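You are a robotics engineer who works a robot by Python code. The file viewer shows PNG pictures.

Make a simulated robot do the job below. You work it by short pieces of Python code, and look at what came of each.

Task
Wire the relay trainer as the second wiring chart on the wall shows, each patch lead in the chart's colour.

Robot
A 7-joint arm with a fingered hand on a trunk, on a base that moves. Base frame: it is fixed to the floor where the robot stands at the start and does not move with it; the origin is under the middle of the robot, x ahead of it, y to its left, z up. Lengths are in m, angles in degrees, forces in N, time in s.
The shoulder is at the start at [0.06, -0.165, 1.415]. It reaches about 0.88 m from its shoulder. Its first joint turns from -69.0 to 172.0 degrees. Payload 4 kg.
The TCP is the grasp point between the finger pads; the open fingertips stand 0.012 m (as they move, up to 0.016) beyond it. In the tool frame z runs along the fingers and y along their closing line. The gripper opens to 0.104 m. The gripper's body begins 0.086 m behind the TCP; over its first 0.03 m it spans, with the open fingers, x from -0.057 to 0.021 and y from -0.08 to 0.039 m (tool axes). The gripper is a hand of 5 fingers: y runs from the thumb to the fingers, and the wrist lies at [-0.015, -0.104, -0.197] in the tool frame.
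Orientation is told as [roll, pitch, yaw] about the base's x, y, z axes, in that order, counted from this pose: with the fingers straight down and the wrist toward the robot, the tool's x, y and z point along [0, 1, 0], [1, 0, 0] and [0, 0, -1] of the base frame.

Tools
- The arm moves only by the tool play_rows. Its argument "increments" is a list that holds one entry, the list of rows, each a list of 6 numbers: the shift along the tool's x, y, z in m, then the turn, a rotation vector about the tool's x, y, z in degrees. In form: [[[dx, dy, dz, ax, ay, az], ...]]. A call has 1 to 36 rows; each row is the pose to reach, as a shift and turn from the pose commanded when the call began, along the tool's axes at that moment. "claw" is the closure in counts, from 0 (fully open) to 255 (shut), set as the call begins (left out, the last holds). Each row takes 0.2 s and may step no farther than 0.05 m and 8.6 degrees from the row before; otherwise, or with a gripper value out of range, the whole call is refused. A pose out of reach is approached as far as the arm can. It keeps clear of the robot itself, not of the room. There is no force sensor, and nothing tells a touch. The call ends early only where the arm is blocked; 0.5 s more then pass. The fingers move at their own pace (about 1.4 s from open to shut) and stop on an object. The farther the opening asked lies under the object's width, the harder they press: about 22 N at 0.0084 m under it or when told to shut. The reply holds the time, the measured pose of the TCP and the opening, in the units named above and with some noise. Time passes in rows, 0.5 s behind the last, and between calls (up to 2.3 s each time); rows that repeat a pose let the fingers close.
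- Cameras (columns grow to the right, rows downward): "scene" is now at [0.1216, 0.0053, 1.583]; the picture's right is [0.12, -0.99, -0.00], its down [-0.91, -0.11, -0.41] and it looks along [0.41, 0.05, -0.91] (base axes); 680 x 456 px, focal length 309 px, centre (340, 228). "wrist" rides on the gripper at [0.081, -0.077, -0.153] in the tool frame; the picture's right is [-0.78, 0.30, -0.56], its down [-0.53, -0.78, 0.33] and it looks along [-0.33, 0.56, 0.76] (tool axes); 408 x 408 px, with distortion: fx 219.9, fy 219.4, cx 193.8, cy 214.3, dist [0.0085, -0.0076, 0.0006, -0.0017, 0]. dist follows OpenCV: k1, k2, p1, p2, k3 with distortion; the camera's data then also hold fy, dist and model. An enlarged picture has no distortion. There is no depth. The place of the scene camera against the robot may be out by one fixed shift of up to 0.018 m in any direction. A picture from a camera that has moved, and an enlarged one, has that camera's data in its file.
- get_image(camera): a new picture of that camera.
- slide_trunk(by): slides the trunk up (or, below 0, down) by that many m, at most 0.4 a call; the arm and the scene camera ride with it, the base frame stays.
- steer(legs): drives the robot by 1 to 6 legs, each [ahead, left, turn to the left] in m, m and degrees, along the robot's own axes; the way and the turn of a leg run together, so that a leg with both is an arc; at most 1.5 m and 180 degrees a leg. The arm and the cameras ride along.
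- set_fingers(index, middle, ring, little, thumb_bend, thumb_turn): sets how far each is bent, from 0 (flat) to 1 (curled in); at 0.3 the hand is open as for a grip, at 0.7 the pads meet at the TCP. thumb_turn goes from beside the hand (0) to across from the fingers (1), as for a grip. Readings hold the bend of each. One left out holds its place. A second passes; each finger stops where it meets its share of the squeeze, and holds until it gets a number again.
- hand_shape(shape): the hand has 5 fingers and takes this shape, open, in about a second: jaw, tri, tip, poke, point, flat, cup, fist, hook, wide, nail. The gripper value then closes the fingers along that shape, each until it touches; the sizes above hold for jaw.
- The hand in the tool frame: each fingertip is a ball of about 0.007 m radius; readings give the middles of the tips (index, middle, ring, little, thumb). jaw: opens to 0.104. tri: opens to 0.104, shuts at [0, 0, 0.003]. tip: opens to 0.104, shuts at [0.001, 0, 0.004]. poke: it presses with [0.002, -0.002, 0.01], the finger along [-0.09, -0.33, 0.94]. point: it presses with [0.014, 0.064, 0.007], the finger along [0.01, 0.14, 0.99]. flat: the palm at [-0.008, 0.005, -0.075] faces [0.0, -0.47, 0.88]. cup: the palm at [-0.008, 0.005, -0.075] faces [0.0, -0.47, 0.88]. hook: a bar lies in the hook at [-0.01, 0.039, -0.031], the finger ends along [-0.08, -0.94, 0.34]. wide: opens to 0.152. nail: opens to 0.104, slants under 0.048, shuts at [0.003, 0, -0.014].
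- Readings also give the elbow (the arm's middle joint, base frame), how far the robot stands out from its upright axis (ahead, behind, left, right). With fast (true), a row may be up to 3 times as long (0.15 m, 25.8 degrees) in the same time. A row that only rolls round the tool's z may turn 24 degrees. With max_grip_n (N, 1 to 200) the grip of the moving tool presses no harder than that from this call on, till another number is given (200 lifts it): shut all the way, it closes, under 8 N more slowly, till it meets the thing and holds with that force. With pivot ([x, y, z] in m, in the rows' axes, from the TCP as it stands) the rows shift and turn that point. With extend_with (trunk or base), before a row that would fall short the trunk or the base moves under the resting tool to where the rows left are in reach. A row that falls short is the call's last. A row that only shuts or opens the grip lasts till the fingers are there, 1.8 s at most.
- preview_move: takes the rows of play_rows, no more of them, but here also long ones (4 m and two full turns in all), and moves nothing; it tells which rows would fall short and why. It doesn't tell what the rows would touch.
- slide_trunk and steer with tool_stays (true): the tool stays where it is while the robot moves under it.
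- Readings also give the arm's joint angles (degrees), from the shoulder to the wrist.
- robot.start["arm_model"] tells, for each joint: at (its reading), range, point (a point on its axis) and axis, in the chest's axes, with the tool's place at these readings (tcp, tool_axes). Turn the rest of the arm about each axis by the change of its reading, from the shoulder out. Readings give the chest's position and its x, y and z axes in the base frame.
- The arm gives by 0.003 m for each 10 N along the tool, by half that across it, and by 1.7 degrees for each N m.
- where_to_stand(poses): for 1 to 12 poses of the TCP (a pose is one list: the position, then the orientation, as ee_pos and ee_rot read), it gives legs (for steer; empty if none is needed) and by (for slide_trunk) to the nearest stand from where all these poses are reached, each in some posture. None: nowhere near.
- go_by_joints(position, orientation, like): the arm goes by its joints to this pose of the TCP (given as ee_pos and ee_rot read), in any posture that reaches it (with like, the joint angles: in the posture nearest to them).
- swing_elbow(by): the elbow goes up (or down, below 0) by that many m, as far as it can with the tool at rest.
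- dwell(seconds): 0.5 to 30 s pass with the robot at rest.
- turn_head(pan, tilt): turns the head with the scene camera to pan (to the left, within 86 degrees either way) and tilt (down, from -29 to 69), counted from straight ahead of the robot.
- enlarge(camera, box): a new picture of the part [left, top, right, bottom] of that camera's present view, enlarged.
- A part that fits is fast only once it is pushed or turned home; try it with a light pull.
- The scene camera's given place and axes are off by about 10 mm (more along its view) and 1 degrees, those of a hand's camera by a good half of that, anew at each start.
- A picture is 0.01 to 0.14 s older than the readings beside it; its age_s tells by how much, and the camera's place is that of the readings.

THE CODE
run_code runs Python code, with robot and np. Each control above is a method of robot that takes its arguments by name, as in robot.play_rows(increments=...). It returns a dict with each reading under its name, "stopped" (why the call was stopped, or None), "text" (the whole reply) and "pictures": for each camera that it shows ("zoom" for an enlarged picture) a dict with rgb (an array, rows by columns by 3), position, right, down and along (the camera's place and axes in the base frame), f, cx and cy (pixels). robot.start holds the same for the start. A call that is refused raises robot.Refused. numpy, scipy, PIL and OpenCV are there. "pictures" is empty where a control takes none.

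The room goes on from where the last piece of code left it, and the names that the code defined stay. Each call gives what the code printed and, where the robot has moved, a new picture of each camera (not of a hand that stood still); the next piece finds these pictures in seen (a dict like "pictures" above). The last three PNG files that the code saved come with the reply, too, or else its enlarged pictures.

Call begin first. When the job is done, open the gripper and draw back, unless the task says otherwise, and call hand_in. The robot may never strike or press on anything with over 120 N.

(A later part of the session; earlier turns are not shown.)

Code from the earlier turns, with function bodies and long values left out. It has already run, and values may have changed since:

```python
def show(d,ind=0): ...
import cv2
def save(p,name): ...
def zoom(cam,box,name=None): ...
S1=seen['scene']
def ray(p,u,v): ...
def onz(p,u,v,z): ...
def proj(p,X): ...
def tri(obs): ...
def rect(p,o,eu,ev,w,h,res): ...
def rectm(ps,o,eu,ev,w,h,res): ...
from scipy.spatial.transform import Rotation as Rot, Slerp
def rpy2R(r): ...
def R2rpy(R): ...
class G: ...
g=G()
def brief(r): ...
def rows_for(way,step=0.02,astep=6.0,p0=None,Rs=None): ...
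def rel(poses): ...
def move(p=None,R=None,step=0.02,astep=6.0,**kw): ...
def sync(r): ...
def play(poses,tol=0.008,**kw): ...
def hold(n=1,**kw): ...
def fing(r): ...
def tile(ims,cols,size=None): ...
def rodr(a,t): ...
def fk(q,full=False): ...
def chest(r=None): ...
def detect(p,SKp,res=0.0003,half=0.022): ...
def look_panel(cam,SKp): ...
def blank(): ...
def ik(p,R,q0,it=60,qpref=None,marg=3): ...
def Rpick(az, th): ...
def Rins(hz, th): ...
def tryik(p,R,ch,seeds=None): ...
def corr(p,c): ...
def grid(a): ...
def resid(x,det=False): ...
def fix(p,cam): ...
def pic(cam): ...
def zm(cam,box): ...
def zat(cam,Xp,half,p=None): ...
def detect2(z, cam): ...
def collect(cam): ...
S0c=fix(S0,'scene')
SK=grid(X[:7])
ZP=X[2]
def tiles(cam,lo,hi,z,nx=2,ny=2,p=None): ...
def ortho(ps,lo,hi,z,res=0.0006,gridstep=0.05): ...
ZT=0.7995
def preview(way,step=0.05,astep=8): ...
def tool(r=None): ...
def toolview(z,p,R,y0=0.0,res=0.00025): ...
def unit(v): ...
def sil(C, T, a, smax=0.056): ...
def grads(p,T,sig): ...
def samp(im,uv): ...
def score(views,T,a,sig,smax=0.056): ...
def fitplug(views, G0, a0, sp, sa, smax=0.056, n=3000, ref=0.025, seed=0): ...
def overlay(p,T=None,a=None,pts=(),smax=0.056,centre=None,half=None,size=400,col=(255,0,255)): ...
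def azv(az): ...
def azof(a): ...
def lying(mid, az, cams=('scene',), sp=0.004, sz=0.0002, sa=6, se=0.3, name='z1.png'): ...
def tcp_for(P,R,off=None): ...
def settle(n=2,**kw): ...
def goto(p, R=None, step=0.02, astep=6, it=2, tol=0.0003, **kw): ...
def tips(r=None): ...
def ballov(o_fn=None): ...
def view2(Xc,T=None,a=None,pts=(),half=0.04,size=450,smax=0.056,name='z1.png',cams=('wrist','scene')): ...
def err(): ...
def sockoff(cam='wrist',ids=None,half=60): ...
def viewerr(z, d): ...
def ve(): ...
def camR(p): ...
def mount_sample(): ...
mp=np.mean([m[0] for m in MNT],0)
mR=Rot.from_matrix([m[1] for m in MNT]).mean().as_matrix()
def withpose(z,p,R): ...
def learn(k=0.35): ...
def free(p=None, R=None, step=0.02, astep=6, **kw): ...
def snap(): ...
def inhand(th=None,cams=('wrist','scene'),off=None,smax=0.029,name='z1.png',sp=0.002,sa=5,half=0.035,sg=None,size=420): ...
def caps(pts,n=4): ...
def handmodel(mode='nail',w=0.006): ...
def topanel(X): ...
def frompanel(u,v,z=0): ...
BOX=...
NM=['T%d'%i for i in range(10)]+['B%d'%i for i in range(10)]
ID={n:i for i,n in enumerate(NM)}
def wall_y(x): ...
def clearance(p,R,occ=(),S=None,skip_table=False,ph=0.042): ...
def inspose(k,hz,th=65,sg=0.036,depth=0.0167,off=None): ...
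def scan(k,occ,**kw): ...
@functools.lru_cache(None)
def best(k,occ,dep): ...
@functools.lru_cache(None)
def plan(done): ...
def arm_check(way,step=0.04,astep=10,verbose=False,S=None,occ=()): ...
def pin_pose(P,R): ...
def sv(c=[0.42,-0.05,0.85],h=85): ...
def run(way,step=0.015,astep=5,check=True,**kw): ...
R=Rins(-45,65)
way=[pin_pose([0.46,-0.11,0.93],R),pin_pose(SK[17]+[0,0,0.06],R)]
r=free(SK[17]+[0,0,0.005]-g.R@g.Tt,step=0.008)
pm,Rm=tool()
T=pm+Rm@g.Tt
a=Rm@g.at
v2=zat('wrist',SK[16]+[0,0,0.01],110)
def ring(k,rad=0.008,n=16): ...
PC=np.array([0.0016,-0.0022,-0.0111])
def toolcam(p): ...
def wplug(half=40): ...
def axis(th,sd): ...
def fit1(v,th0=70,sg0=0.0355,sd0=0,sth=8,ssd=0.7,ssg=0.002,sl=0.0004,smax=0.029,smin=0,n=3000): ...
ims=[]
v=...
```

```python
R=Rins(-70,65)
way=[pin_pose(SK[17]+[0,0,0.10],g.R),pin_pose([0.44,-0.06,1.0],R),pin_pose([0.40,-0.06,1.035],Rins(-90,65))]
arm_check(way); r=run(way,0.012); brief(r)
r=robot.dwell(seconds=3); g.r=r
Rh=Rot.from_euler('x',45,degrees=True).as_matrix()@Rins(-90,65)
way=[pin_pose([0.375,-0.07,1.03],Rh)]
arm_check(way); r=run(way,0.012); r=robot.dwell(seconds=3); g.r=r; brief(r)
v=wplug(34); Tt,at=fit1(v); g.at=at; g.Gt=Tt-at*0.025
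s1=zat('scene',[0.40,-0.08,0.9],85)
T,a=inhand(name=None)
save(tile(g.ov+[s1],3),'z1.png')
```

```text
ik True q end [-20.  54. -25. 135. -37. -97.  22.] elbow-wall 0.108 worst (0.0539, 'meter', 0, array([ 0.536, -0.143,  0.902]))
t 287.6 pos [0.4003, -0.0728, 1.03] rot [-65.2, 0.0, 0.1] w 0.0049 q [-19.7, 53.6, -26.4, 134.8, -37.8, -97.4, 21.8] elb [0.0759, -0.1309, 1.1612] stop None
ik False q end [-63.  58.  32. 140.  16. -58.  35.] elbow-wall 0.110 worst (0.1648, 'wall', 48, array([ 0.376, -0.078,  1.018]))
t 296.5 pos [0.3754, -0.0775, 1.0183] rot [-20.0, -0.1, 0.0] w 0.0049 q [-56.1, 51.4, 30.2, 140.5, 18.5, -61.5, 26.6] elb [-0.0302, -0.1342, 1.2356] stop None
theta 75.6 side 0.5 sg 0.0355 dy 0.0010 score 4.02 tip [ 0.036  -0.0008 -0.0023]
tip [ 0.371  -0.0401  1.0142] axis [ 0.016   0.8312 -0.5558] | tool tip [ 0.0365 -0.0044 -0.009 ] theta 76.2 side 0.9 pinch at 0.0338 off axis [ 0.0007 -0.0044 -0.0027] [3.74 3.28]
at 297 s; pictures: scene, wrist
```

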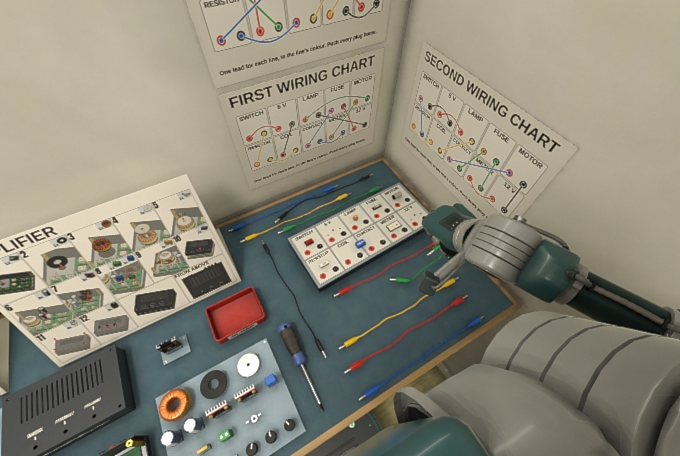

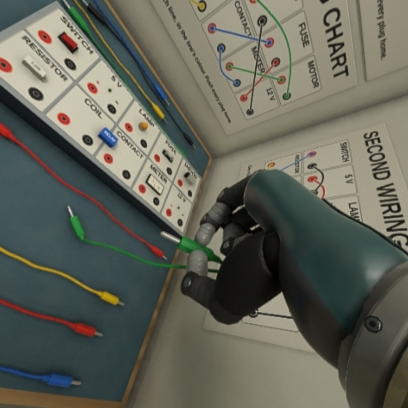

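```python
r=robot.slide_trunk(by=0.045); sync(r); r=robot.dwell(seconds=5); sync(r); brief(r)
ims=[pic('wrist')]
R=g.R
way=[pin_pose([0.372,-0.09,1.06],R),pin_pose([0.372,-0.04,1.02],R),pin_pose([0.372,0.02,0.97],Rpick(90,90))]
arm_check(way); r=run(way,0.01); brief(r); ims.append(pic('wrist'))
way=[pin_pose([0.38,0.08,0.89],Rpick(90,76)),pin_pose([0.385,0.125,0.83],Rpick(90,76))]
arm_check(way); r=run(way,0.01); brief(r); ims.append(pic('wrist'))
save(tile(ims,3),'z1.png')
```

```text
t 303.1 pos [0.3745, -0.077, 1.0643] rot [-20.0, -0.1, 0.0] w 0.0049 q [-55.6, 50.9, 30.3, 140.6, 18.8, -61.9, 25.9] elb [-0.0313, -0.1297, 1.2794] stop None
ik True q end [-45.  45.   7. 129.  18. -46.  31.] elbow-wall 0.162 worst (0.1449, 'wall', 48, array([ 0.373, -0.098,  1.048]))
t 308.2 pos [0.374, 0.0165, 0.9563] rot [0.0, -0.1, -0.1] w 0.0049 q [-43.1, 36.5, 10.2, 129.0, 21.1, -49.2, 20.4] elb [-0.0377, -0.0683, 1.1986] stop None
ik True q end [-30.  24.  -8. 103.  22. -31.  15.] elbow-wall 0.230 worst (0.0207, 'table', 0, array([0.386, 0.126, 0.815]))
t 312.8 pos [0.3849, 0.1258, 0.8159] rot [14.1, -0.1, 0.0] w 0.0049 q [-29.8, 24.1, -8.2, 103.4, 22.4, -30.8, 14.8] elb [-0.0056, 0.0013, 1.1313] stop None
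at 313 s; pictures: scene, wrist, z1.png
```

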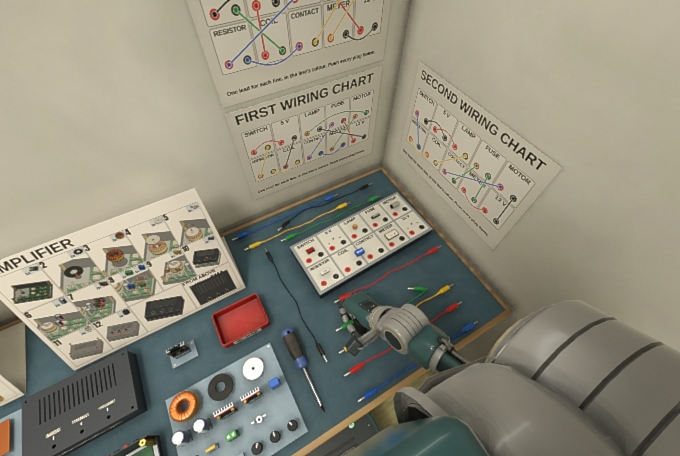

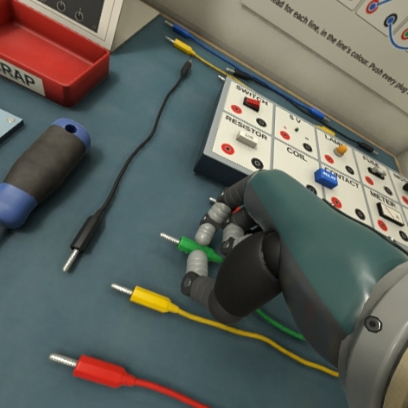

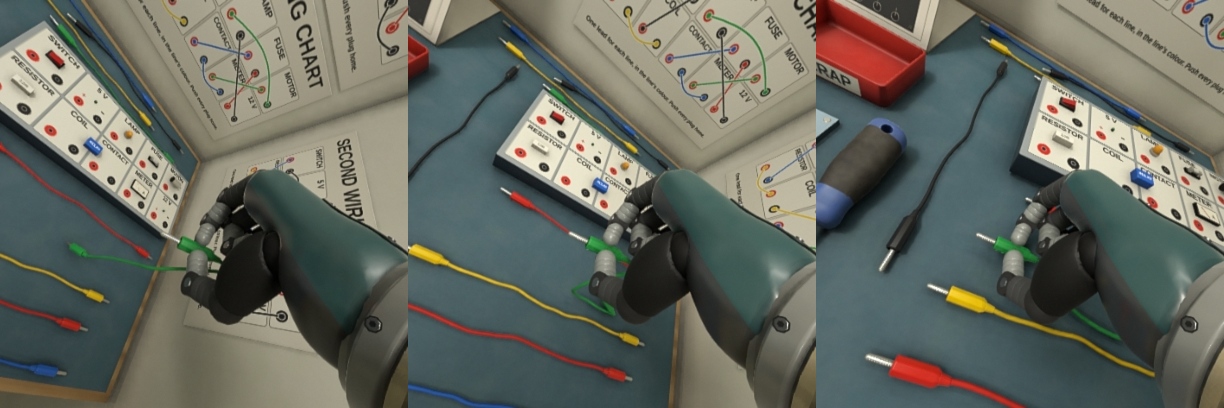

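```python
r=move(*pin_pose([0.385,0.125,0.8095],g.R),step=0.006); r=hold(3,claw=204)
r=free(g.p+[0,0,0.06]); 
way=[pin_pose([0.50,0.20,0.95],Rpick(60,75))]
arm_check(way); r=run(way,0.025); brief(r)
def top(lo=[0.20,-0.30],hi=[0.84,0.32],z=0.805,res=0.0007,n=2,name='z1.png'):
    ps=tiles('scene',lo,hi,z,n,n); im=ortho(ps,lo,hi,z,res)
    if name: save(im,name)
    return im
top()
```

```text
ik True q end [-16. -10.  -4. 116. -18. -61.  35.] elbow-wall 0.337 worst (0.0641, 'box', 3, array([0.415, 0.144, 0.875]))
t 319.8 pos [0.5042, 0.201, 0.9332] rot [14.9, 0.3, -29.9] w 0.0211 q [-12.7, 5.5, -14.8, 115.3, -16.3, -66.6, 52.9] elb [0.0782, 0.111, 1.0782] stop None
at 320 s; pictures: scene, wrist, z1.png
```

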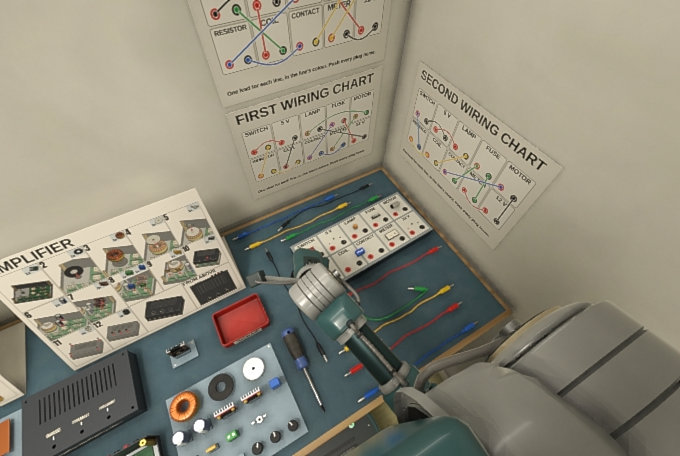

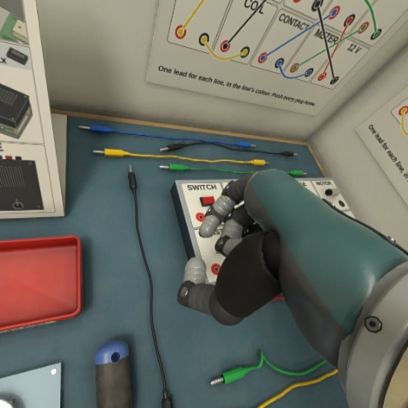

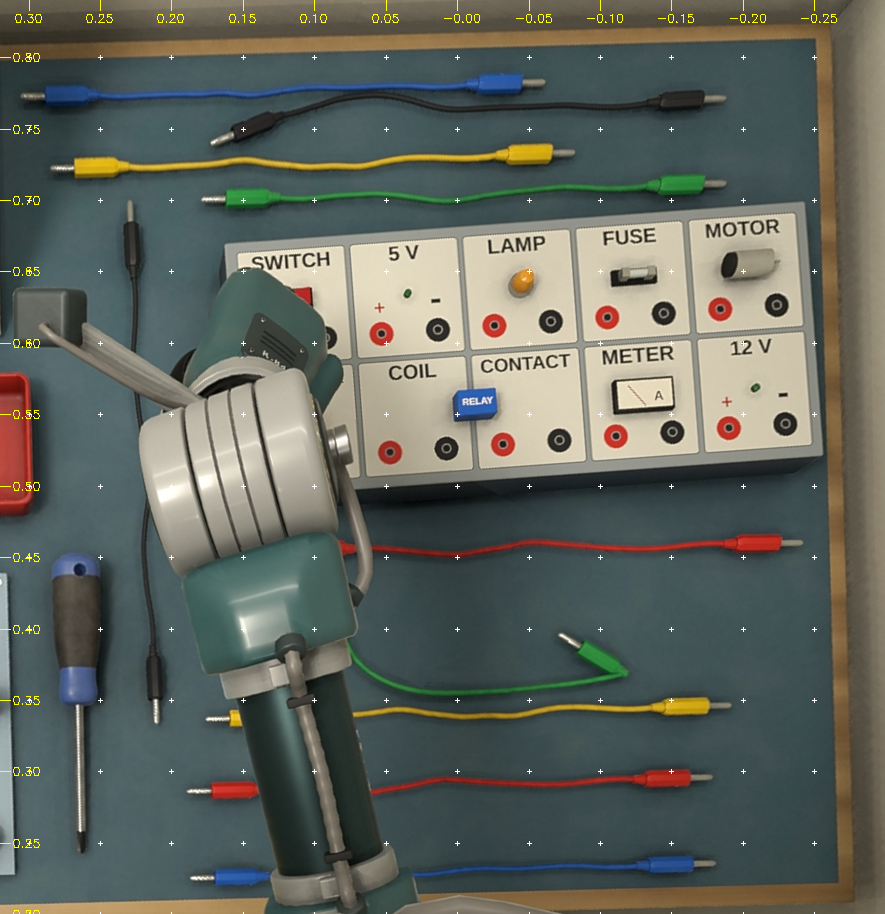

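```python
Sn=pic('scene')
print(tri([(S0c,238,64),(Sn,196,188)]), tri([(S0c,252,176),(Sn,246,288)]))
print(tri([(S0c,70,51),(fix(S1,'scene'),-999,-999)]) if False else '')
Wn=pic('wrist')
print(onz(Wn,64,215,0.80))
for az in (0,10,20):
    R=Rpick(az,65); p,_=pin_pose([0.666,0.228,0.8085],R); print(az,'cam',p+R@[0.0853,-0.0843,-0.163],'wrist',p+R@[-0.015,-0.104,-0.197],clearance(p,R,(),handmodel(w=0.02),True))
    print(preview([(p+[0,0,0.1],R),(p,R)]))
# back wall: a point on the first chart
print(tri([(S0c,443,93),(Sn,368,148)]))
```

```text
(array([0.75  , 0.3231, 1.0685]), [0.0013, 0.0013]) (array([0.6061, 0.3209, 0.8008]), [0.0011, 0.0011])

[0.6116 0.322  0.8   ]
0 cam [0.6777 0.3118 0.978 ] wrist [0.5725 0.3315 0.9665] (-0.014360154335870281, 'sign', 75)
every row is in reach
fingertips at the last pose, as now bent (base frame): [[0.665, 0.209, 0.808], [0.641, 0.231, 0.833], [0.622, 0.234, 0.833], [0.61, 0.235, 0.835], [0.665, 0.245, 0.809]]
10 cam [0.663  0.3126 0.978 ] wrist [0.5559 0.3137 0.9665] (-0.003051209338630321, 'sign', 75)
every row is in reach
fingertips at the last pose, as now bent (base frame): [[0.668, 0.209, 0.808], [0.641, 0.227, 0.833], [0.621, 0.226, 0.833], [0.609, 0.225, 0.835], [0.662, 0.244, 0.809]]
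20 cam [0.6484 0.3108 0.978 ] wrist [0.5427 0.2933 0.9665] (0.006388592989293916, 'box', 47)
every row is in reach
fingertips at the last pose, as now bent (base frame): [[0.671, 0.21, 0.808], [0.642, 0.222, 0.833], [0.622, 0.219, 0.833], [0.61, 0.215, 0.835], [0.659, 0.244, 0.809]]
(array([ 0.8368, -0.1991,  0.937 ]), [0.0236, 0.0236])
at 320 s; pictures: scene, wrist
```

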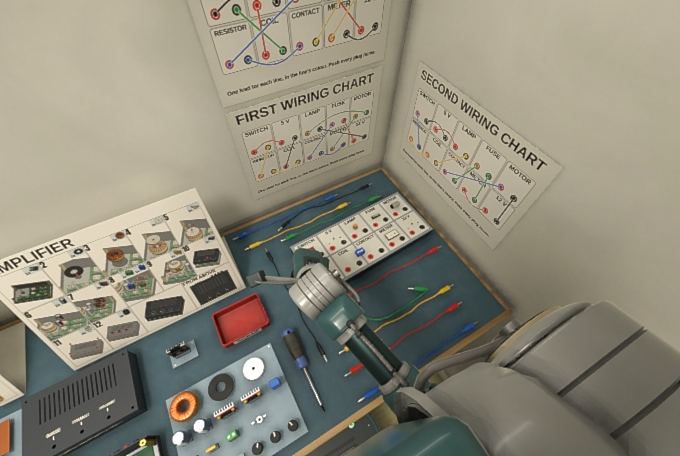

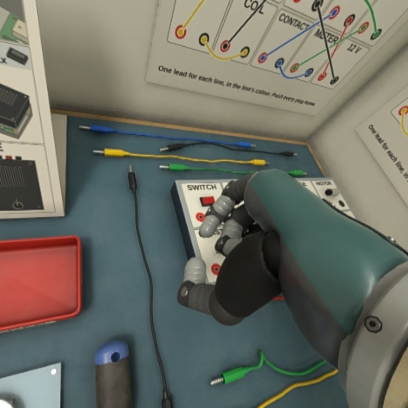

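```python
def clearance(p,R,occ=(),S=None,skip_table=False,ph=0.042,allout=False):
    S=handmodel() if S is None else S
    C=p+S[:,:3]@R.T; rr=S[:,3]; L=topanel(C); out={}
    for k,(u,v,hu,hv,h) in BOX.items():
        d=np.stack([np.abs(L[:,0]-u)-hu,np.abs(L[:,1]-v)-hv,L[:,2]-h],1)
        out[k]=np.linalg.norm(np.maximum(d,0),axis=1)+np.minimum(d.max(1),0)-rr
    for k in occ:
        s=SK[ID[k]]; d=np.stack([np.hypot(C[:,0]-s[0],C[:,1]-s[1]),np.maximum(C[:,2]-s[2]-0.027,0)],1)
        d2=np.hypot(d[:,0],np.maximum(C[:,2]-s[2]-ph,0))-0.002
        out[k]=np.minimum(np.linalg.norm(d,axis=1)-0.0057,d2)-rr
    if not skip_table: out['table']=C[:,2]-ZT-rr
    out['wall']=C[:,1]-wall_y(C[:,0])-rr; out['back']=0.8195-0.0245*(C[:,1]+0.26)+0.003-C[:,0]-rr
    out['sign']=np.linalg.norm(np.maximum(np.stack([(0.606+0.537*(C[:,2]-0.8)-C[:,0])*0.881,0.320-C[:,1],C[:,2]-1.075],1),0),axis=1)-rr
    out['scrap']=np.linalg.norm(np.maximum(np.stack([np.abs(C[:,0]-0.525)-0.05,0.297-C[:,1],C[:,2]-0.83],1),0),axis=1)-rr
    out['driver']=np.hypot(np.hypot(C[:,1]-0.266,C[:,2]-0.815),np.maximum(np.abs(C[:,0]-0.39)-0.045,0))-0.017-rr
    out['parts']=np.linalg.norm(np.maximum(np.stack([C[:,0]-0.44,0.308-C[:,1],C[:,2]-0.83],1),0),axis=1)-rr
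    if allout: return [(k,round(float(v.min())*1000),int(v.argmin())) for k,v in sorted(out.items(),key=lambda kv:kv[1].min())[:4]]
    k=min(out,key=lambda k:out[k].min()); i=out[k].argmin()
    return float(out[k][i]),k,int(i)
BOX['motor']=(0.325,0.027,0.015,0.008,0.018); BOX['lamp']=(0.172,0.027,0.007,0.007,0.017); BOX['relay']=(0.134,-0.050,0.014,0.010,0.014)
HO=handmodel(w=0.021)
g.occ=[]
def survey(mid,az,haz=None,th=65,cams=('wrist','scene'),up=0.07,via=(),**kw):
    R=Rpick(az if haz is None else haz,th); mid=np.array(mid,float)
    P=mid-azv(az)*0.045-R[:,1]*0.025+[0,0,up]
    way=list(via)+[pin_pose(P,R)]
    ok,we,worst=arm_check(way,S=HO,occ=g.occ)
    if worst[0]<0.008: raise RuntimeError('tight path')
    r=run(way,0.025,7,claw=204); brief(r)
    g.T,g.a=lying(mid,az,cams,**{'sz':0.0005,'sp':0.003,**kw})
    return g.T,g.a
T,a=survey([0.670,0.228,0.805],1,7)
R=Rpick(7,65); print(clearance(*pin_pose(np.r_[(T-a*0.037)[:2],0.8075],R),(),HO,True,allout=True))
```

```text
ik True q end [ 11. -20.  -8.  66. -62. -69. 119.] elbow-wall 0.437 worst (0.0313, 'sign', 15, array([0.625, 0.252, 0.861]))
t 322.5 pos [0.6256, 0.251, 0.8594] rot [24.8, -0.2, -83.2] w 0.0211 q [16.4, -6.2, -30.8, 65.5, -41.0, -81.1, 128.8] elb [0.2425, 0.1855, 1.0934] stop None
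tip [0.7002 0.2295 0.8052] pinch [0.6653 0.2278 0.8052] az 2.8 el 0.1 [2.09 0.14]
[('box', 5, 7), ('sign', 12, 75), ('scrap', 45, 64), ('switch', 46, 46)]
at 322 s; pictures: scene, wrist, z1.png
```

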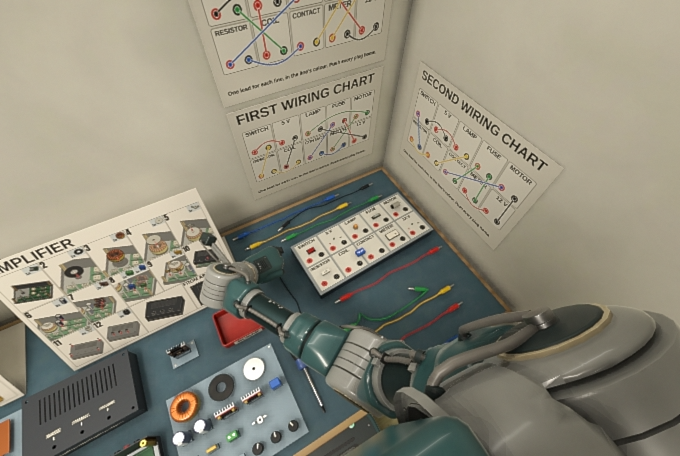

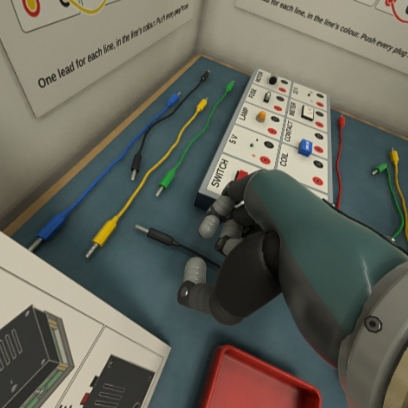

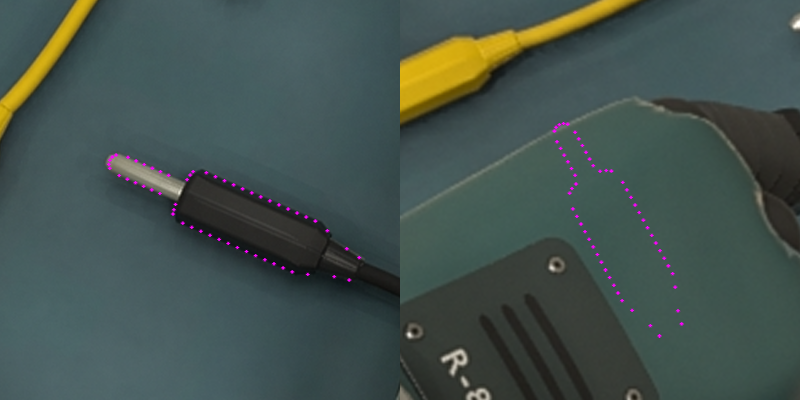

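```python
SG=0.037
def grab(T,a,haz=None,th=65,sg=None,zs=ZT,F=18,claw=204,dz=0.0,lift=0.025,side=0.0):
    sg=sg or SG
    R=Rpick(azof(a) if haz is None else haz,th); P=T-a*sg+R[:,1]*(0.0012+side); P[2]=zs+0.0080+dz
    print('clear',clearance(*pin_pose(P,R),g.occ,HO,True,allout=True))
    run([pin_pose(P+[0,0,0.035],R)],0.02,claw=claw,max_grip_n=5)
    free(*pin_pose(P+[0,0,0.010],R),step=0.01)
    move(*pin_pose(P,R),step=0.004); hold(1); print('down',err())
    ims=view2(P,name=None,size=330,half=0.035,cams=('wrist',))
    r=hold(1,claw=255,max_grip_n=5); r=hold(3); print('shut',err(),r['grip_width'])
    ims+=view2(P,name=None,size=330,half=0.035,cams=('wrist',))
    r=move(g.p+[0,0,0.012],step=0.006); r=hold(4,claw=255,max_grip_n=10); r=hold(4,claw=255,max_grip_n=F)
    r=move(g.p+[0,0,lift-0.012],step=0.007); r=hold(1); learn(); print('width',r['grip_width'],r['fingertips'][0],r['fingertips'][4])
    v=wplug(40); g.Tt,g.at=fit1(v,th,sg); g.Gt=g.Tt-g.at*0.025
    ims.append(overlay(v,g.Tt,g.at,smax=0.029,half=0.032,size=330))
    save(tile(ims,3),'z1.png')
PC=np.array([0.0016,-0.0012,-0.0111])
grab(T,a,5)
```

```text
clear [('box', 4, 7), ('sign', 10, 75), ('scrap', 45, 64), ('switch', 46, 7)]
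down (array([ 2.6, -0.4,  0.7]), array([ 0.3, -0.1, -0.1]))
shut (array([ 0.6, -0.5,  0.4]), array([ 0.3, -0.1, -0.1])) 0.0069
width 0.0052 [0.0041, 0.0084, -0.0135] [0.002, -0.0118, -0.0156]
theta 63.3 side -0.9 sg 0.0350 dy 0.0006 score 2.16 tip [ 0.0329 -0.0011  0.0047]
at 333 s; pictures: scene, wrist, z1.png
```

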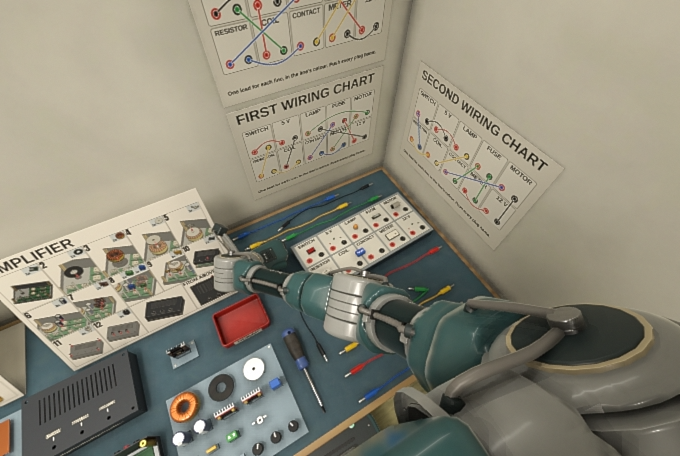

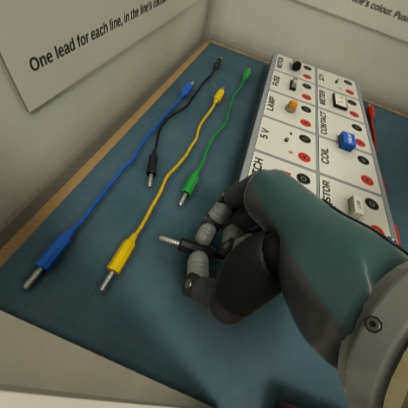

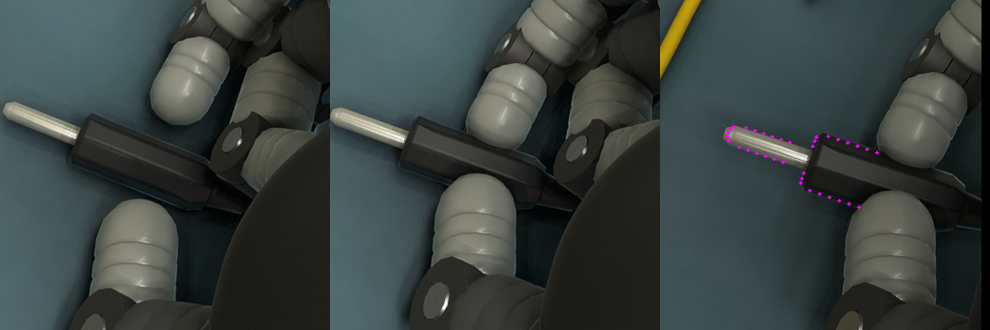

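```python
way=[pin_pose([0.63,0.215,0.89],g.R),pin_pose([0.55,0.17,0.98],Rpick(50,75)),pin_pose([0.47,0.12,1.04],Rpick(90,100)),pin_pose([0.43,0.06,1.05],Rins(-60,65))]
arm_check(way); r=run(way,0.015); brief(r)
r=robot.dwell(seconds=5); g.r=r
v=wplug(40); g.Tt,g.at=fit1(v,66,0.035)
save(tile([overlay(v,g.Tt,g.at,smax=0.029,half=0.032,size=456),zat('scene',[0.42,0.0,0.85],85)],2),'z1.png')
```

```text
ik True q end [ 27.  62. -92. 134. -41. -96.  36.] elbow-wall 0.133 worst (0.0336, 'box', 3, array([0.65 , 0.221, 0.847]))
t 342.7 pos [0.439, 0.0477, 1.0491] rot [-65.0, 0.0, 29.9] w 0.0048 q [29.0, 61.0, -93.5, 133.7, -39.9, -97.1, 35.8] elb [0.2177, -0.1507, 1.2519] stop None
theta 70.0 side -0.1 sg 0.0369 dy 0.0005 score 3.68 tip [ 0.0363 -0.0008  0.0015]
at 348 s; pictures: scene, wrist, z1.png
```

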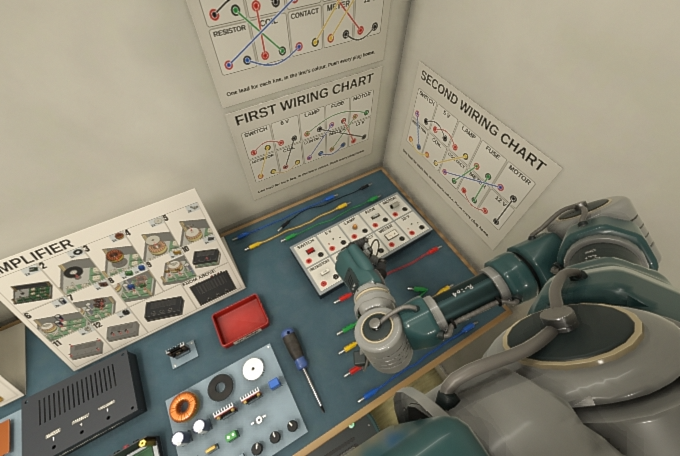

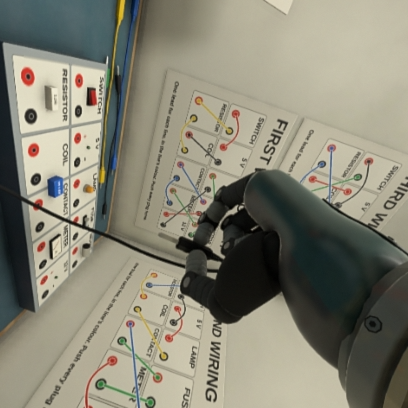

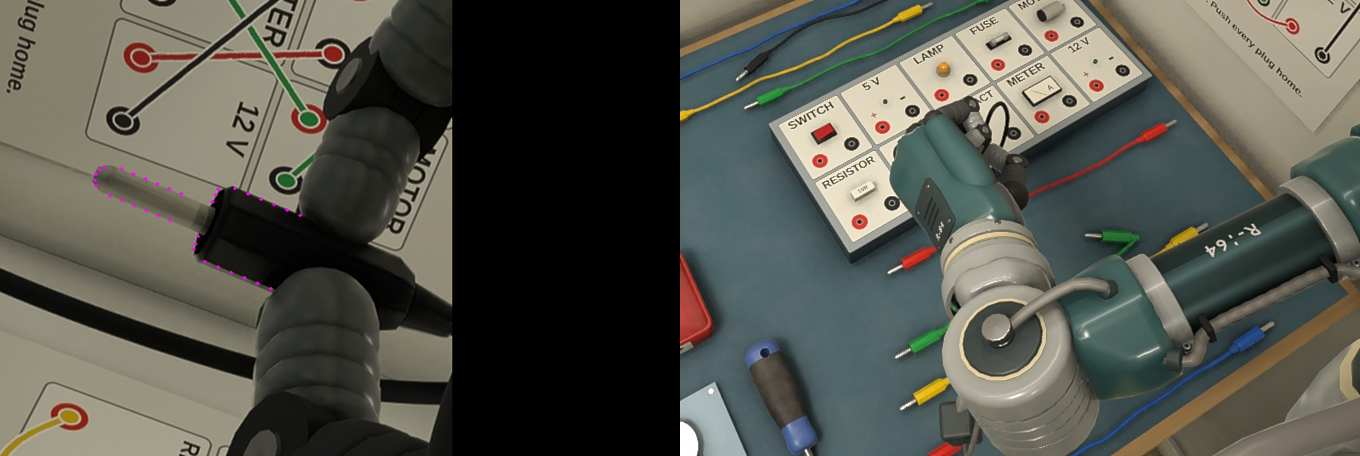

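```python
R=Rins(-55,65); ims=[]
r=run([pin_pose([0.405,0.02,1.04],R)],0.008); r=robot.dwell(seconds=2); g.r=r
way=[pin_pose([0.405,0.005,1.02],R),pin_pose([0.405,-0.03,0.995],R),pin_pose([0.41,-0.09,0.965],R)]
arm_check(way); r=run(way,0.008); sv(); brief(r)
way=[pin_pose([0.46,-0.155,0.935],R),pin_pose(SK[19]+[0,0,0.058],R)]
arm_check(way); r=run(way,0.01); sv(); brief(r)
save(tile(ims,2),'z1.png')
```

```text
ik True q end [ 24.  77. -99. 113. -55. -73.  66.] elbow-wall 0.097 worst (0.1328, 'table', 75, array([ 0.419, -0.101,  0.962]))
t 357.4 pos [0.4182, -0.1011, 0.963] rot [-64.9, 0.2, 35.2] w 0.0026 q [24.1, 76.9, -98.9, 113.4, -54.5, -72.8, 64.7] elb [0.1656, -0.1907, 1.32] stop None
ik True q end [ 31.  65. -95.  73. -61. -49.  87.] elbow-wall 0.096 worst (0.0408, 'wall', 15, array([ 0.54 , -0.223,  0.889]))
t 362.2 pos [0.5409, -0.224, 0.8881] rot [-64.9, 0.2, 35.2] w 0.0026 q [32.2, 65.4, -96.4, 73.5, -60.4, -48.7, 86.1] elb [0.2158, -0.168, 1.276] stop None
at 362 s; pictures: scene, wrist, z1.png
```

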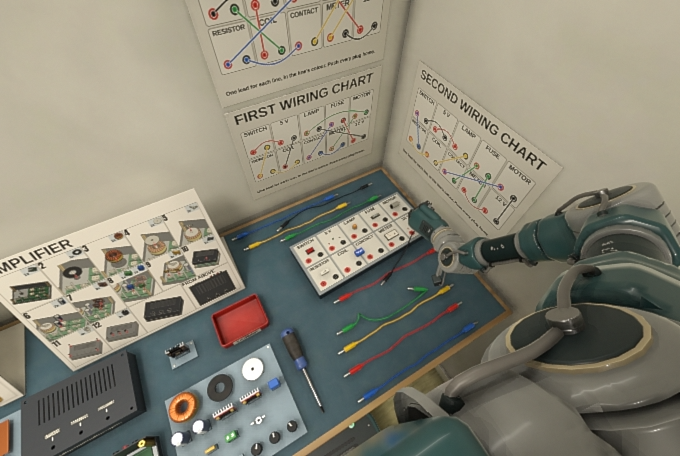

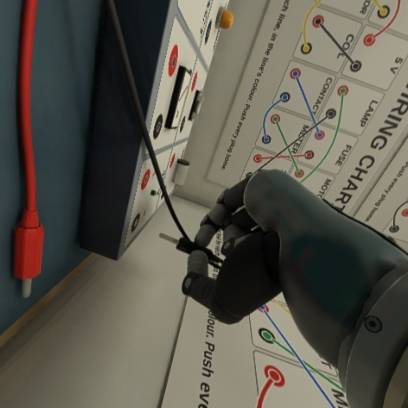

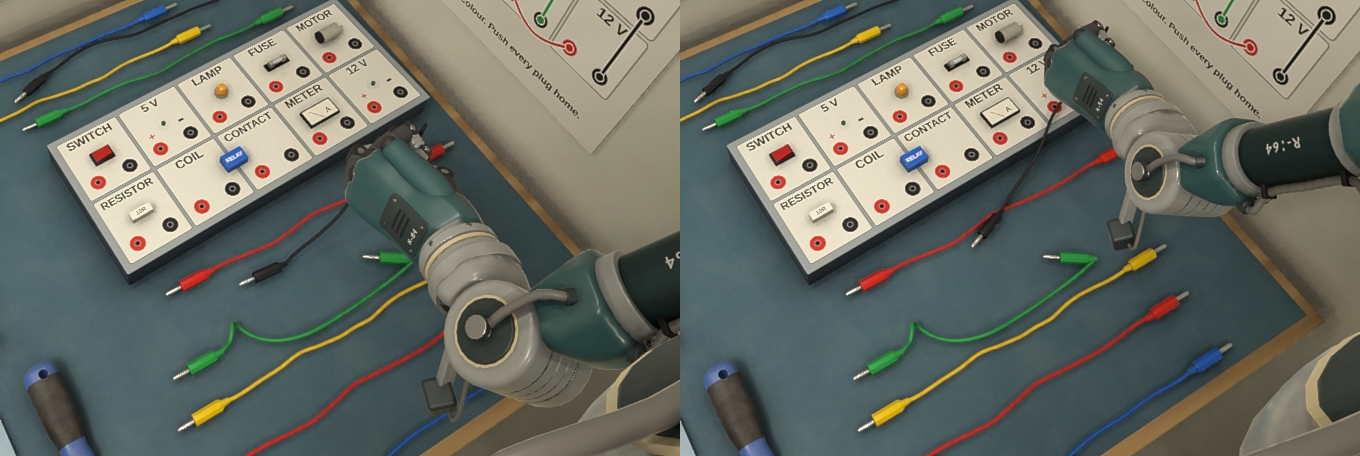

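```python
def fitcam(views,ids,spos=0.0012,srot=0.15,n=1500):
    # views share one camera pose; returns the pose correction (dp, dR)
    rng=np.random.default_rng(1); C0=views[0]['position']; t=np.linspace(0,2*np.pi,28,endpoint=False)
    D=np.stack([np.cos(t),np.sin(t),0*t],1)
    items=[]
    for v in views:
        H,Wd=v['rgb'].shape[:2]
        for k in ids:
            if (SK[k]-C0)@v['along']<0.04: continue
            P=SK[k]+0.0079*D; uv=proj(v,P)
            if uv.min()<6 or uv.max()>Wd-6: continue
            tg=np.roll(uv,-1,0)-np.roll(uv,1,0); nn=unit(np.stack([tg[:,1],-tg[:,0]],1)); nn*=np.sign(((uv-uv.mean(0))*nn).sum(1))[:,None]
            items.append((v,k,P,nn))
    best={}
    for it in items:
        if it[1] not in best or it[0]['f']>best[it[1]][0]['f']: best[it[1]]=it
    items=list(best.values())
    cache={}
    def gr(v,s):
        if (id(v),s) not in cache:
            L=cv2.GaussianBlur(np.log(v['rgb'][...,1].astype(np.float32)+12),(0,0),s)
            cache[id(v),s]=(cv2.Sobel(L,cv2.CV_32F,1,0)/8*s*2.5,cv2.Sobel(L,cv2.CV_32F,0,1)/8*s*2.5)
        return cache[id(v),s]
    def sc(x,sig,per=False):
        dp=x[:,:3]*spos; dr=x[:,3:]*np.radians(srot); out=[]
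        for v,k,P,nn in items:
            Y=P[None]-C0-dp[:,None]; Y=Y-np.cross(dr[:,None],Y)
            uv=proj(v,Y+C0); gx,gy=gr(v,max(0.8,round(sig*v['f']/0.2,1)))
            e=samp(gx,uv)*nn[:,0]+samp(gy,uv)*nn[:,1]
            out.append(np.sqrt(np.maximum(e,0)+0.02).mean(1)-np.sqrt(0.02))
        return np.array(out) if per else np.sum(out,0)
    mu=np.zeros(6); Cv=np.eye(6)
    for it,sig in enumerate([.0006,.0006,.0004,.0004,.00025,.00025,.00015,.00015,.00015,.00015]):
        x=rng.multivariate_normal(mu,Cv,n if it<2 else n//3); x[0]=mu
        s=sc(x,sig)-0.01*(x**2).sum(1)
        i=np.argsort(-s)[:30]; mu=x[i[:12]].mean(0); Cv=(x[i]-mu).T@(x[i]-mu)/30*1.3+1e-6*np.eye(6)
    per=sc(mu[None],.00015,True)[:,0]
    return mu[:3]*spos,Rot.from_rotvec(mu[3:]*np.radians(srot)).as_matrix(),{NM[it[1]]:round(float(s),2) for it,s in zip(items,per)}
def moved(v,dp,dR):
    q={k:x for k,x in v.items()}; q['position']=v['position']+dp; q['right'],q['down'],q['along']=(dR@camR(v)).T; return q
def upright(v,Xc,half=0.022,size=(520,520),T=None,a=None,pts=(),smax=0.029,smin=0):
    # a view turned so that the vertical is up
    Xc=np.array(Xc,float); d=unit(Xc-v['position']); eu=unit(np.cross(d,[0,0,1])); ev=np.cross(d,eu); res=2*half/size[0]
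    o=Xc-eu*res*size[0]/2-ev*res*size[1]/2
    im=rect(v,o,eu,ev,size[0],size[1],res)
    def f(Q):
        r_=Q-v['position']; Q=v['position']+r_*((Xc-v['position'])@d)/(r_@d); return tuple(int(round(8*x)) for x in ((Q-o)@eu/res,(Q-o)@ev/res))
    if T is not None:
        for Q in sil(v['position'],T[None],a[None],smax)[0][0]: cv2.circle(im,f(Q),9,(255,0,255),-1,cv2.LINE_AA,3)
    for Q in pts: cv2.circle(im,f(np.array(Q)),9,(0,255,255),-1,cv2.LINE_AA,3)
    return im
def sight(k,fit=True,name='z1.png',th0=None,**kw):
    kk=ID[k]; w=pic('wrist'); Rm=camR(w)@mR.T; pm=w['position']-Rm@mp
    Tg=pm+Rm@g.Tt
    v=zat('wrist',(SK[kk]*0.5+0.5*(Tg-Rm@g.at*0.027)) if abs(Tg[2]-SK[kk][2])<0.02 else Tg-Rm@g.at*0.012,36,w)
    views=[v,zat('wrist',SK[kk],34,w)]
    uv=proj(w,SK); dist=np.linalg.norm(SK-w['position'],axis=1)
    cand=[j for j in np.argsort(dist) if (SK[j]-w['position'])@w['along']>0.04 and uv[j].min()>12 and uv[j].max()<396 and NM[j] not in g.occ and j!=kk]
    done=[]
    for j in cand:
        if any(np.abs(uv[j]-c).max()<32 for c in done) or np.abs(uv[j]-uv[kk]).max()<20: continue
        views.append(zat('wrist',SK[j],52,w)); done.append(np.clip(uv[j],52,356))
        if len(done)>=4: break
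    dp,dR,per=fitcam(views,[kk]+cand)
    if fit:
        g.Tt,g.at=fit1(toolcam(v),th0 or np.degrees(np.arctan2(g.at[0],g.at[2])),float((g.Tt-PC)@g.at),**kw)
    v=moved(v,dp,dR); Rm=camR(v)@mR.T; pm=v['position']-Rm@mp
    g.tp,g.tR=pm,Rm; T=pm+Rm@g.Tt; a=Rm@g.at; g.Tw,g.aw=T,a
    d=SK[kk]-v['position']; d[2]=0; d=unit(d); s=np.cross(d,[0,0,1]); g.dv,g.sv=d,s
    e=(T-SK[kk])*1000
    print('cam corr',(dp*1000).round(1),Rot.from_matrix(dR).as_rotvec(degrees=True).round(2),per)
    print('tip-socket mm: away %.1f right %.1f up %.1f | tilt of pin: away %.1f right %.1f | tool vs cmd'%(e@d,e@s,e[2],np.degrees(a@d),np.degrees(a@s)),((pm-g.p)*1000).round(1),'cam height %.3f'%(v['position'][2]-ZP))
    im=upright(v,SK[kk]+[0,0,0.014],0.025,T=T,a=a,pts=list(ring(kk,0.0079))+[SK[kk]])
    g.im=im; g.v=v
    if name: save(im,name)
    return T,a
r=hold(1); fing(r)
T,a=sight('B9',name=None); i1=g.im
r=free(g.p+(SK[19]+[0,0,0.005]-T),step=0.008)
T,a=sight('B9',name=None); save(tile([i1,g.im],2),'z1.png')
```

```text
nail w 0.0026 bend [0.75, 1.0, 1.0, 1.0, 0.5, 1.0] tips [[0.0039, 0.0073, -0.0125], [-0.0082, -0.0032, -0.0587], [-0.025, -0.0039, -0.0663], [-0.0373, -0.0045, -0.07], [0.0029, -0.0114, -0.0152]]
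theta 71.8 side 0.0 sg 0.0361 dy -0.0004 score 3.93 tip [ 0.0359 -0.0016  0.0001]
cam corr [ 0.3 -2.3  0.5] [0.12 0.09 0.15] {'B9': 0.69, 'B6': 0.72, 'T6': 0.73, 'T5': 0.81, 'B7': 0.82, 'T7': 0.81, 'T8': 0.72, 'B8': 0.72, 'T9': 0.51}
tip-socket mm: away 1.0 right 2.1 up 21.5 | tilt of pin: away -6.2 right -2.9 | tool vs cmd [ 0.9 -1.9 -0.3] cam height 0.044
theta 71.3 side 0.0 sg 0.0363 dy -0.0003 score 3.92 tip [ 0.0359 -0.0015  0.0005]
cam corr [-0.7 -1.4 -0.9] [0.09 0.12 0.14] {'B9': 0.6, 'B6': 0.72, 'T6': 0.49, 'T5': 0.73, 'B7': 0.81, 'T7': 0.58, 'T8': 0.65, 'B8': 0.46, 'T9': 0.67}
tip-socket mm: away -0.5 right -1.6 up 3.9 | tilt of pin: away -5.8 right -2.6 | tool vs cmd [ 0.4 -0.3 -1.1] cam height 0.027
at 364 s; pictures: scene, wrist, z1.png
```

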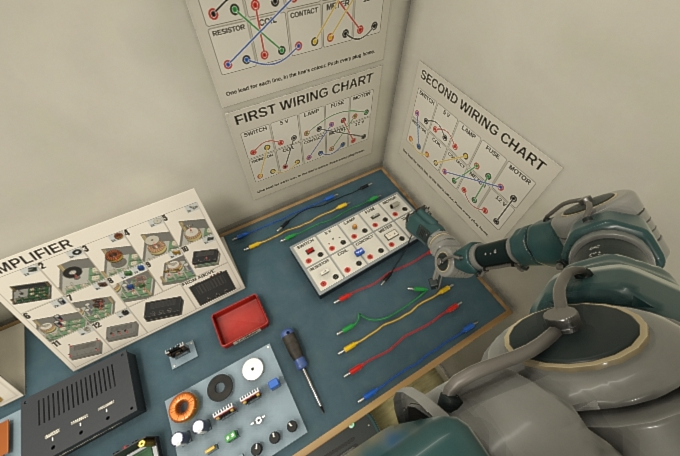

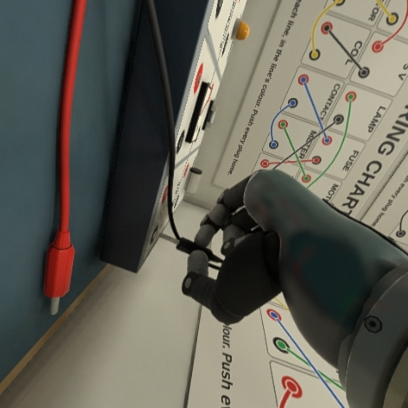

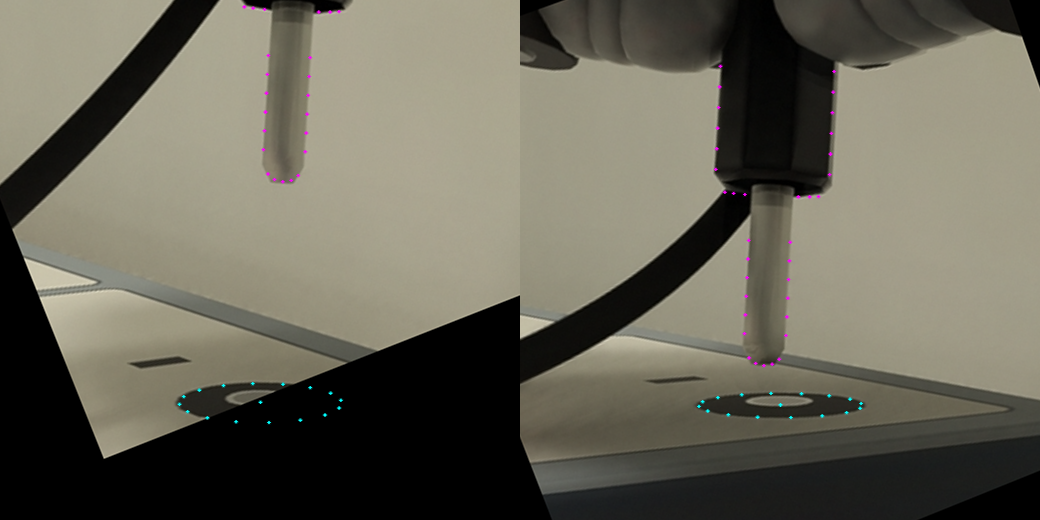

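```python
ims=[]
def aim(k,h,tol=0.0006,n=4):
    for i in range(n):
        e=SK[ID[k]]+[0,0,h]-g.Tw
        if np.linalg.norm(e[:2])<tol and abs(e[2])<0.0012: return True
        move(g.p+e,step=0.004); hold(1); sight(k,name=None)
    e=SK[ID[k]]+[0,0,h]-g.Tw
    return np.linalg.norm(e[:2])<tol*1.5
print(aim('B9',0.002)); ims.append(g.im)
move(g.p+[0,0,-0.005],step=0.0017); hold(1); sight('B9',fit=False,name=None); ims.append(g.im); fing(g.r)
save(tile(ims,2),'z1.png')
```

```text
theta 71.7 side -0.0 sg 0.0361 dy -0.0004 score 4.09 tip [ 0.0359 -0.0016  0.0002]
cam corr [-0.7 -1.7 -0.3] [0.06 0.11 0.14] {'B9': 0.58, 'B6': 0.71, 'T6': 0.47, 'T5': 0.71, 'B7': 0.76, 'T7': 0.39, 'T8': 0.64, 'B8': 0.47, 'T9': 0.66}
tip-socket mm: away 0.5 right 0.6 up 2.2 | tilt of pin: away -6.2 right -2.8 | tool vs cmd [ 0.8 -1.2 -1.1] cam height 0.025
theta 71.8 side -0.1 sg 0.0361 dy -0.0003 score 3.99 tip [ 0.0359 -0.0016  0.0002]
cam corr [-0.  -1.8  0. ] [0.05 0.11 0.16] {'B9': 0.58, 'B6': 0.72, 'T6': 0.47, 'T5': 0.71, 'B7': 0.74, 'T7': 0.38, 'T8': 0.65, 'B8': 0.46, 'T9': 0.67}
tip-socket mm: away -0.1 right 1.1 up 2.1 | tilt of pin: away -6.3 right -2.8 | tool vs cmd [ 0.3 -2.1 -1. ] cam height 0.025
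theta 71.5 side 0.1 sg 0.0362 dy -0.0004 score 4.10 tip [ 0.0359 -0.0015  0.0004]
cam corr [ 0.1 -1.9  1.3] [0.15 0.07 0.22] {'B9': 0.59, 'B6': 0.72, 'T6': 0.46, 'T5': 0.71, 'B7': 0.79, 'T7': 0.48, 'T8': 0.65, 'B8': 0.49, 'T9': 0.67}
tip-socket mm: away 0.5 right 0.5 up 2.9 | tilt of pin: away -5.9 right -2.8 | tool vs cmd [ 0.3 -2.7 -0. ] cam height 0.026
theta 71.7 side -0.1 sg 0.0362 dy -0.0003 score 3.88 tip [ 0.0359 -0.0016  0.0002]
cam corr [-0.1 -1.9 -0.2] [0.07 0.18 0.19] {'B9': 0.58, 'B6': 0.72, 'T6': 0.48, 'T5': 0.71, 'B7': 0.77, 'T7': 0.39, 'T8': 0.65, 'B8': 0.42, 'T9': 0.66}
tip-socket mm: away -1.0 right -0.9 up 2.2 | tilt of pin: away -6.3 right -2.7 | tool vs cmd [-0.  -1.5  0.2] cam height 0.025
False
cam corr [ 0.1 -2.   0.3] [0.12 0.04 0.16] {'B9': 0.54, 'B6': 0.7, 'T6': 0.17, 'T5': 0.7, 'B7': 0.61, 'T7': 0.21, 'T8': 0.61, 'B8': 0.38, 'T9': 0.57}
tip-socket mm: away -0.9 right 0.5 up -1.5 | tilt of pin: away -6.1 right -2.7 | tool vs cmd [-0.7 -2.8  1.5] cam height 0.021
nail w 0.003 bend [0.75, 1.0, 1.0, 1.0, 0.5, 1.0] tips [[0.0039, 0.0073, -0.0125], [-0.0082, -0.0032, -0.0587], [-0.025, -0.0039, -0.0663], [-0.0373, -0.0045, -0.07], [0.0013, -0.0124, -0.0147]]
at 369 s; pictures: scene, wrist, z1.png
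```

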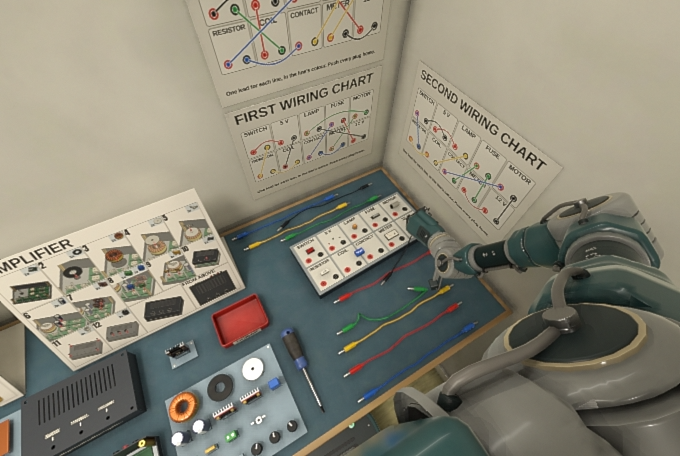

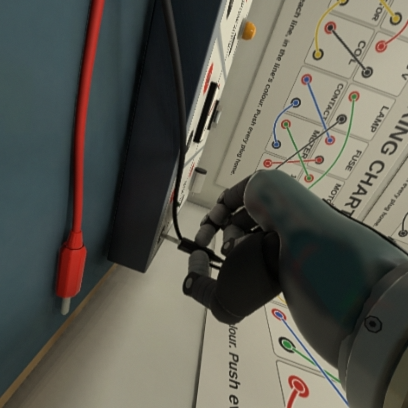

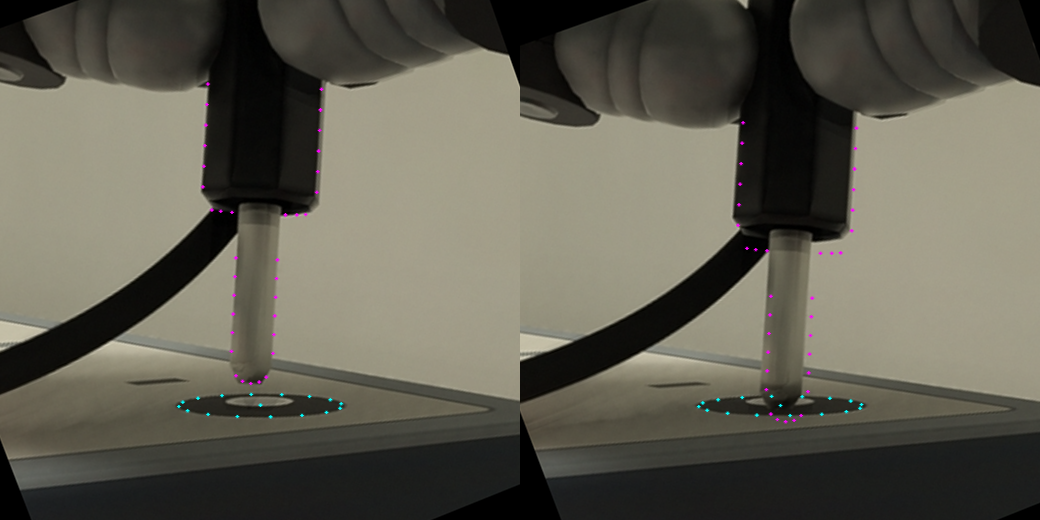

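```python
def close_view(k,half=0.008,size=(420,420),dz=0.002):
    return upright(g.v,SK[ID[k]]+[0,0,dz],half,size)
ims=[close_view('B9')]
move(g.p+[0,0,0.005],step=0.003); hold(1); sight('B9',name=None)
move(g.p+(SK[19]+[0,0,0.002]+g.dv*0.0025-g.Tw),step=0.003); hold(1); sight('B9',name=None); ims.append(close_view('B9'))
e=(SK[19]-g.Tw)@g.sv
move(g.p+[0,0,-0.005]+g.sv*e*0.6,step=0.0017); hold(1); sight('B9',fit=False,name=None); ims.append(close_view('B9')); fing(g.r)
save(tile(ims,3),'z2.png'); save(g.im,'z1.png')
```

```text
theta 73.8 side 0.3 sg 0.0363 dy -0.0003 score 4.02 tip [ 0.0365 -0.0013 -0.001 ]
cam corr [-0.4 -0.8  0.7] [0.1  0.1  0.14] {'B9': 0.58, 'B6': 0.71, 'T6': 0.47, 'T5': 0.72, 'B7': 0.79, 'T7': 0.45, 'T8': 0.65, 'B8': 0.44, 'T9': 0.67}
tip-socket mm: away -1.9 right -1.2 up 2.8 | tilt of pin: away -7.9 right -4.0 | tool vs cmd [-0.1 -2.1  0.7] cam height 0.026
theta 73.8 side 0.4 sg 0.0362 dy -0.0003 score 4.08 tip [ 0.0364 -0.0013 -0.001 ]
cam corr [-0.8 -1.1  1. ] [0.09 0.1  0.24] {'B9': 0.57, 'B6': 0.72, 'T6': 0.46, 'T5': 0.7, 'B7': 0.73, 'T7': 0.36, 'T8': 0.64, 'B8': 0.51, 'T9': 0.61}
tip-socket mm: away 2.5 right 0.4 up 1.7 | tilt of pin: away -7.8 right -4.1 | tool vs cmd [-0.4 -2.3  0.3] cam height 0.025
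cam corr [-0.7 -2.   0.2] [0.07 0.06 0.11] {'B9': 0.52, 'B6': 0.69, 'T6': 0.09, 'T5': 0.67, 'B7': 0.57, 'T7': 0.07, 'T8': 0.6, 'B8': 0.39, 'T9': 0.54}
tip-socket mm: away 2.4 right -1.2 up -4.0 | tilt of pin: away -7.9 right -3.9 | tool vs cmd [ 0.3 -1.1 -0.3] cam height 0.019
nail w 0.0025 bend [0.75, 1.0, 1.0, 1.0, 0.5, 1.0] tips [[0.0039, 0.0073, -0.0125], [-0.0082, -0.0032, -0.0587], [-0.025, -0.0039, -0.0663], [-0.0373, -0.0045, -0.07], [0.0028, -0.0117, -0.0155]]
at 373 s; pictures: scene, wrist, z2.png, z1.png
```

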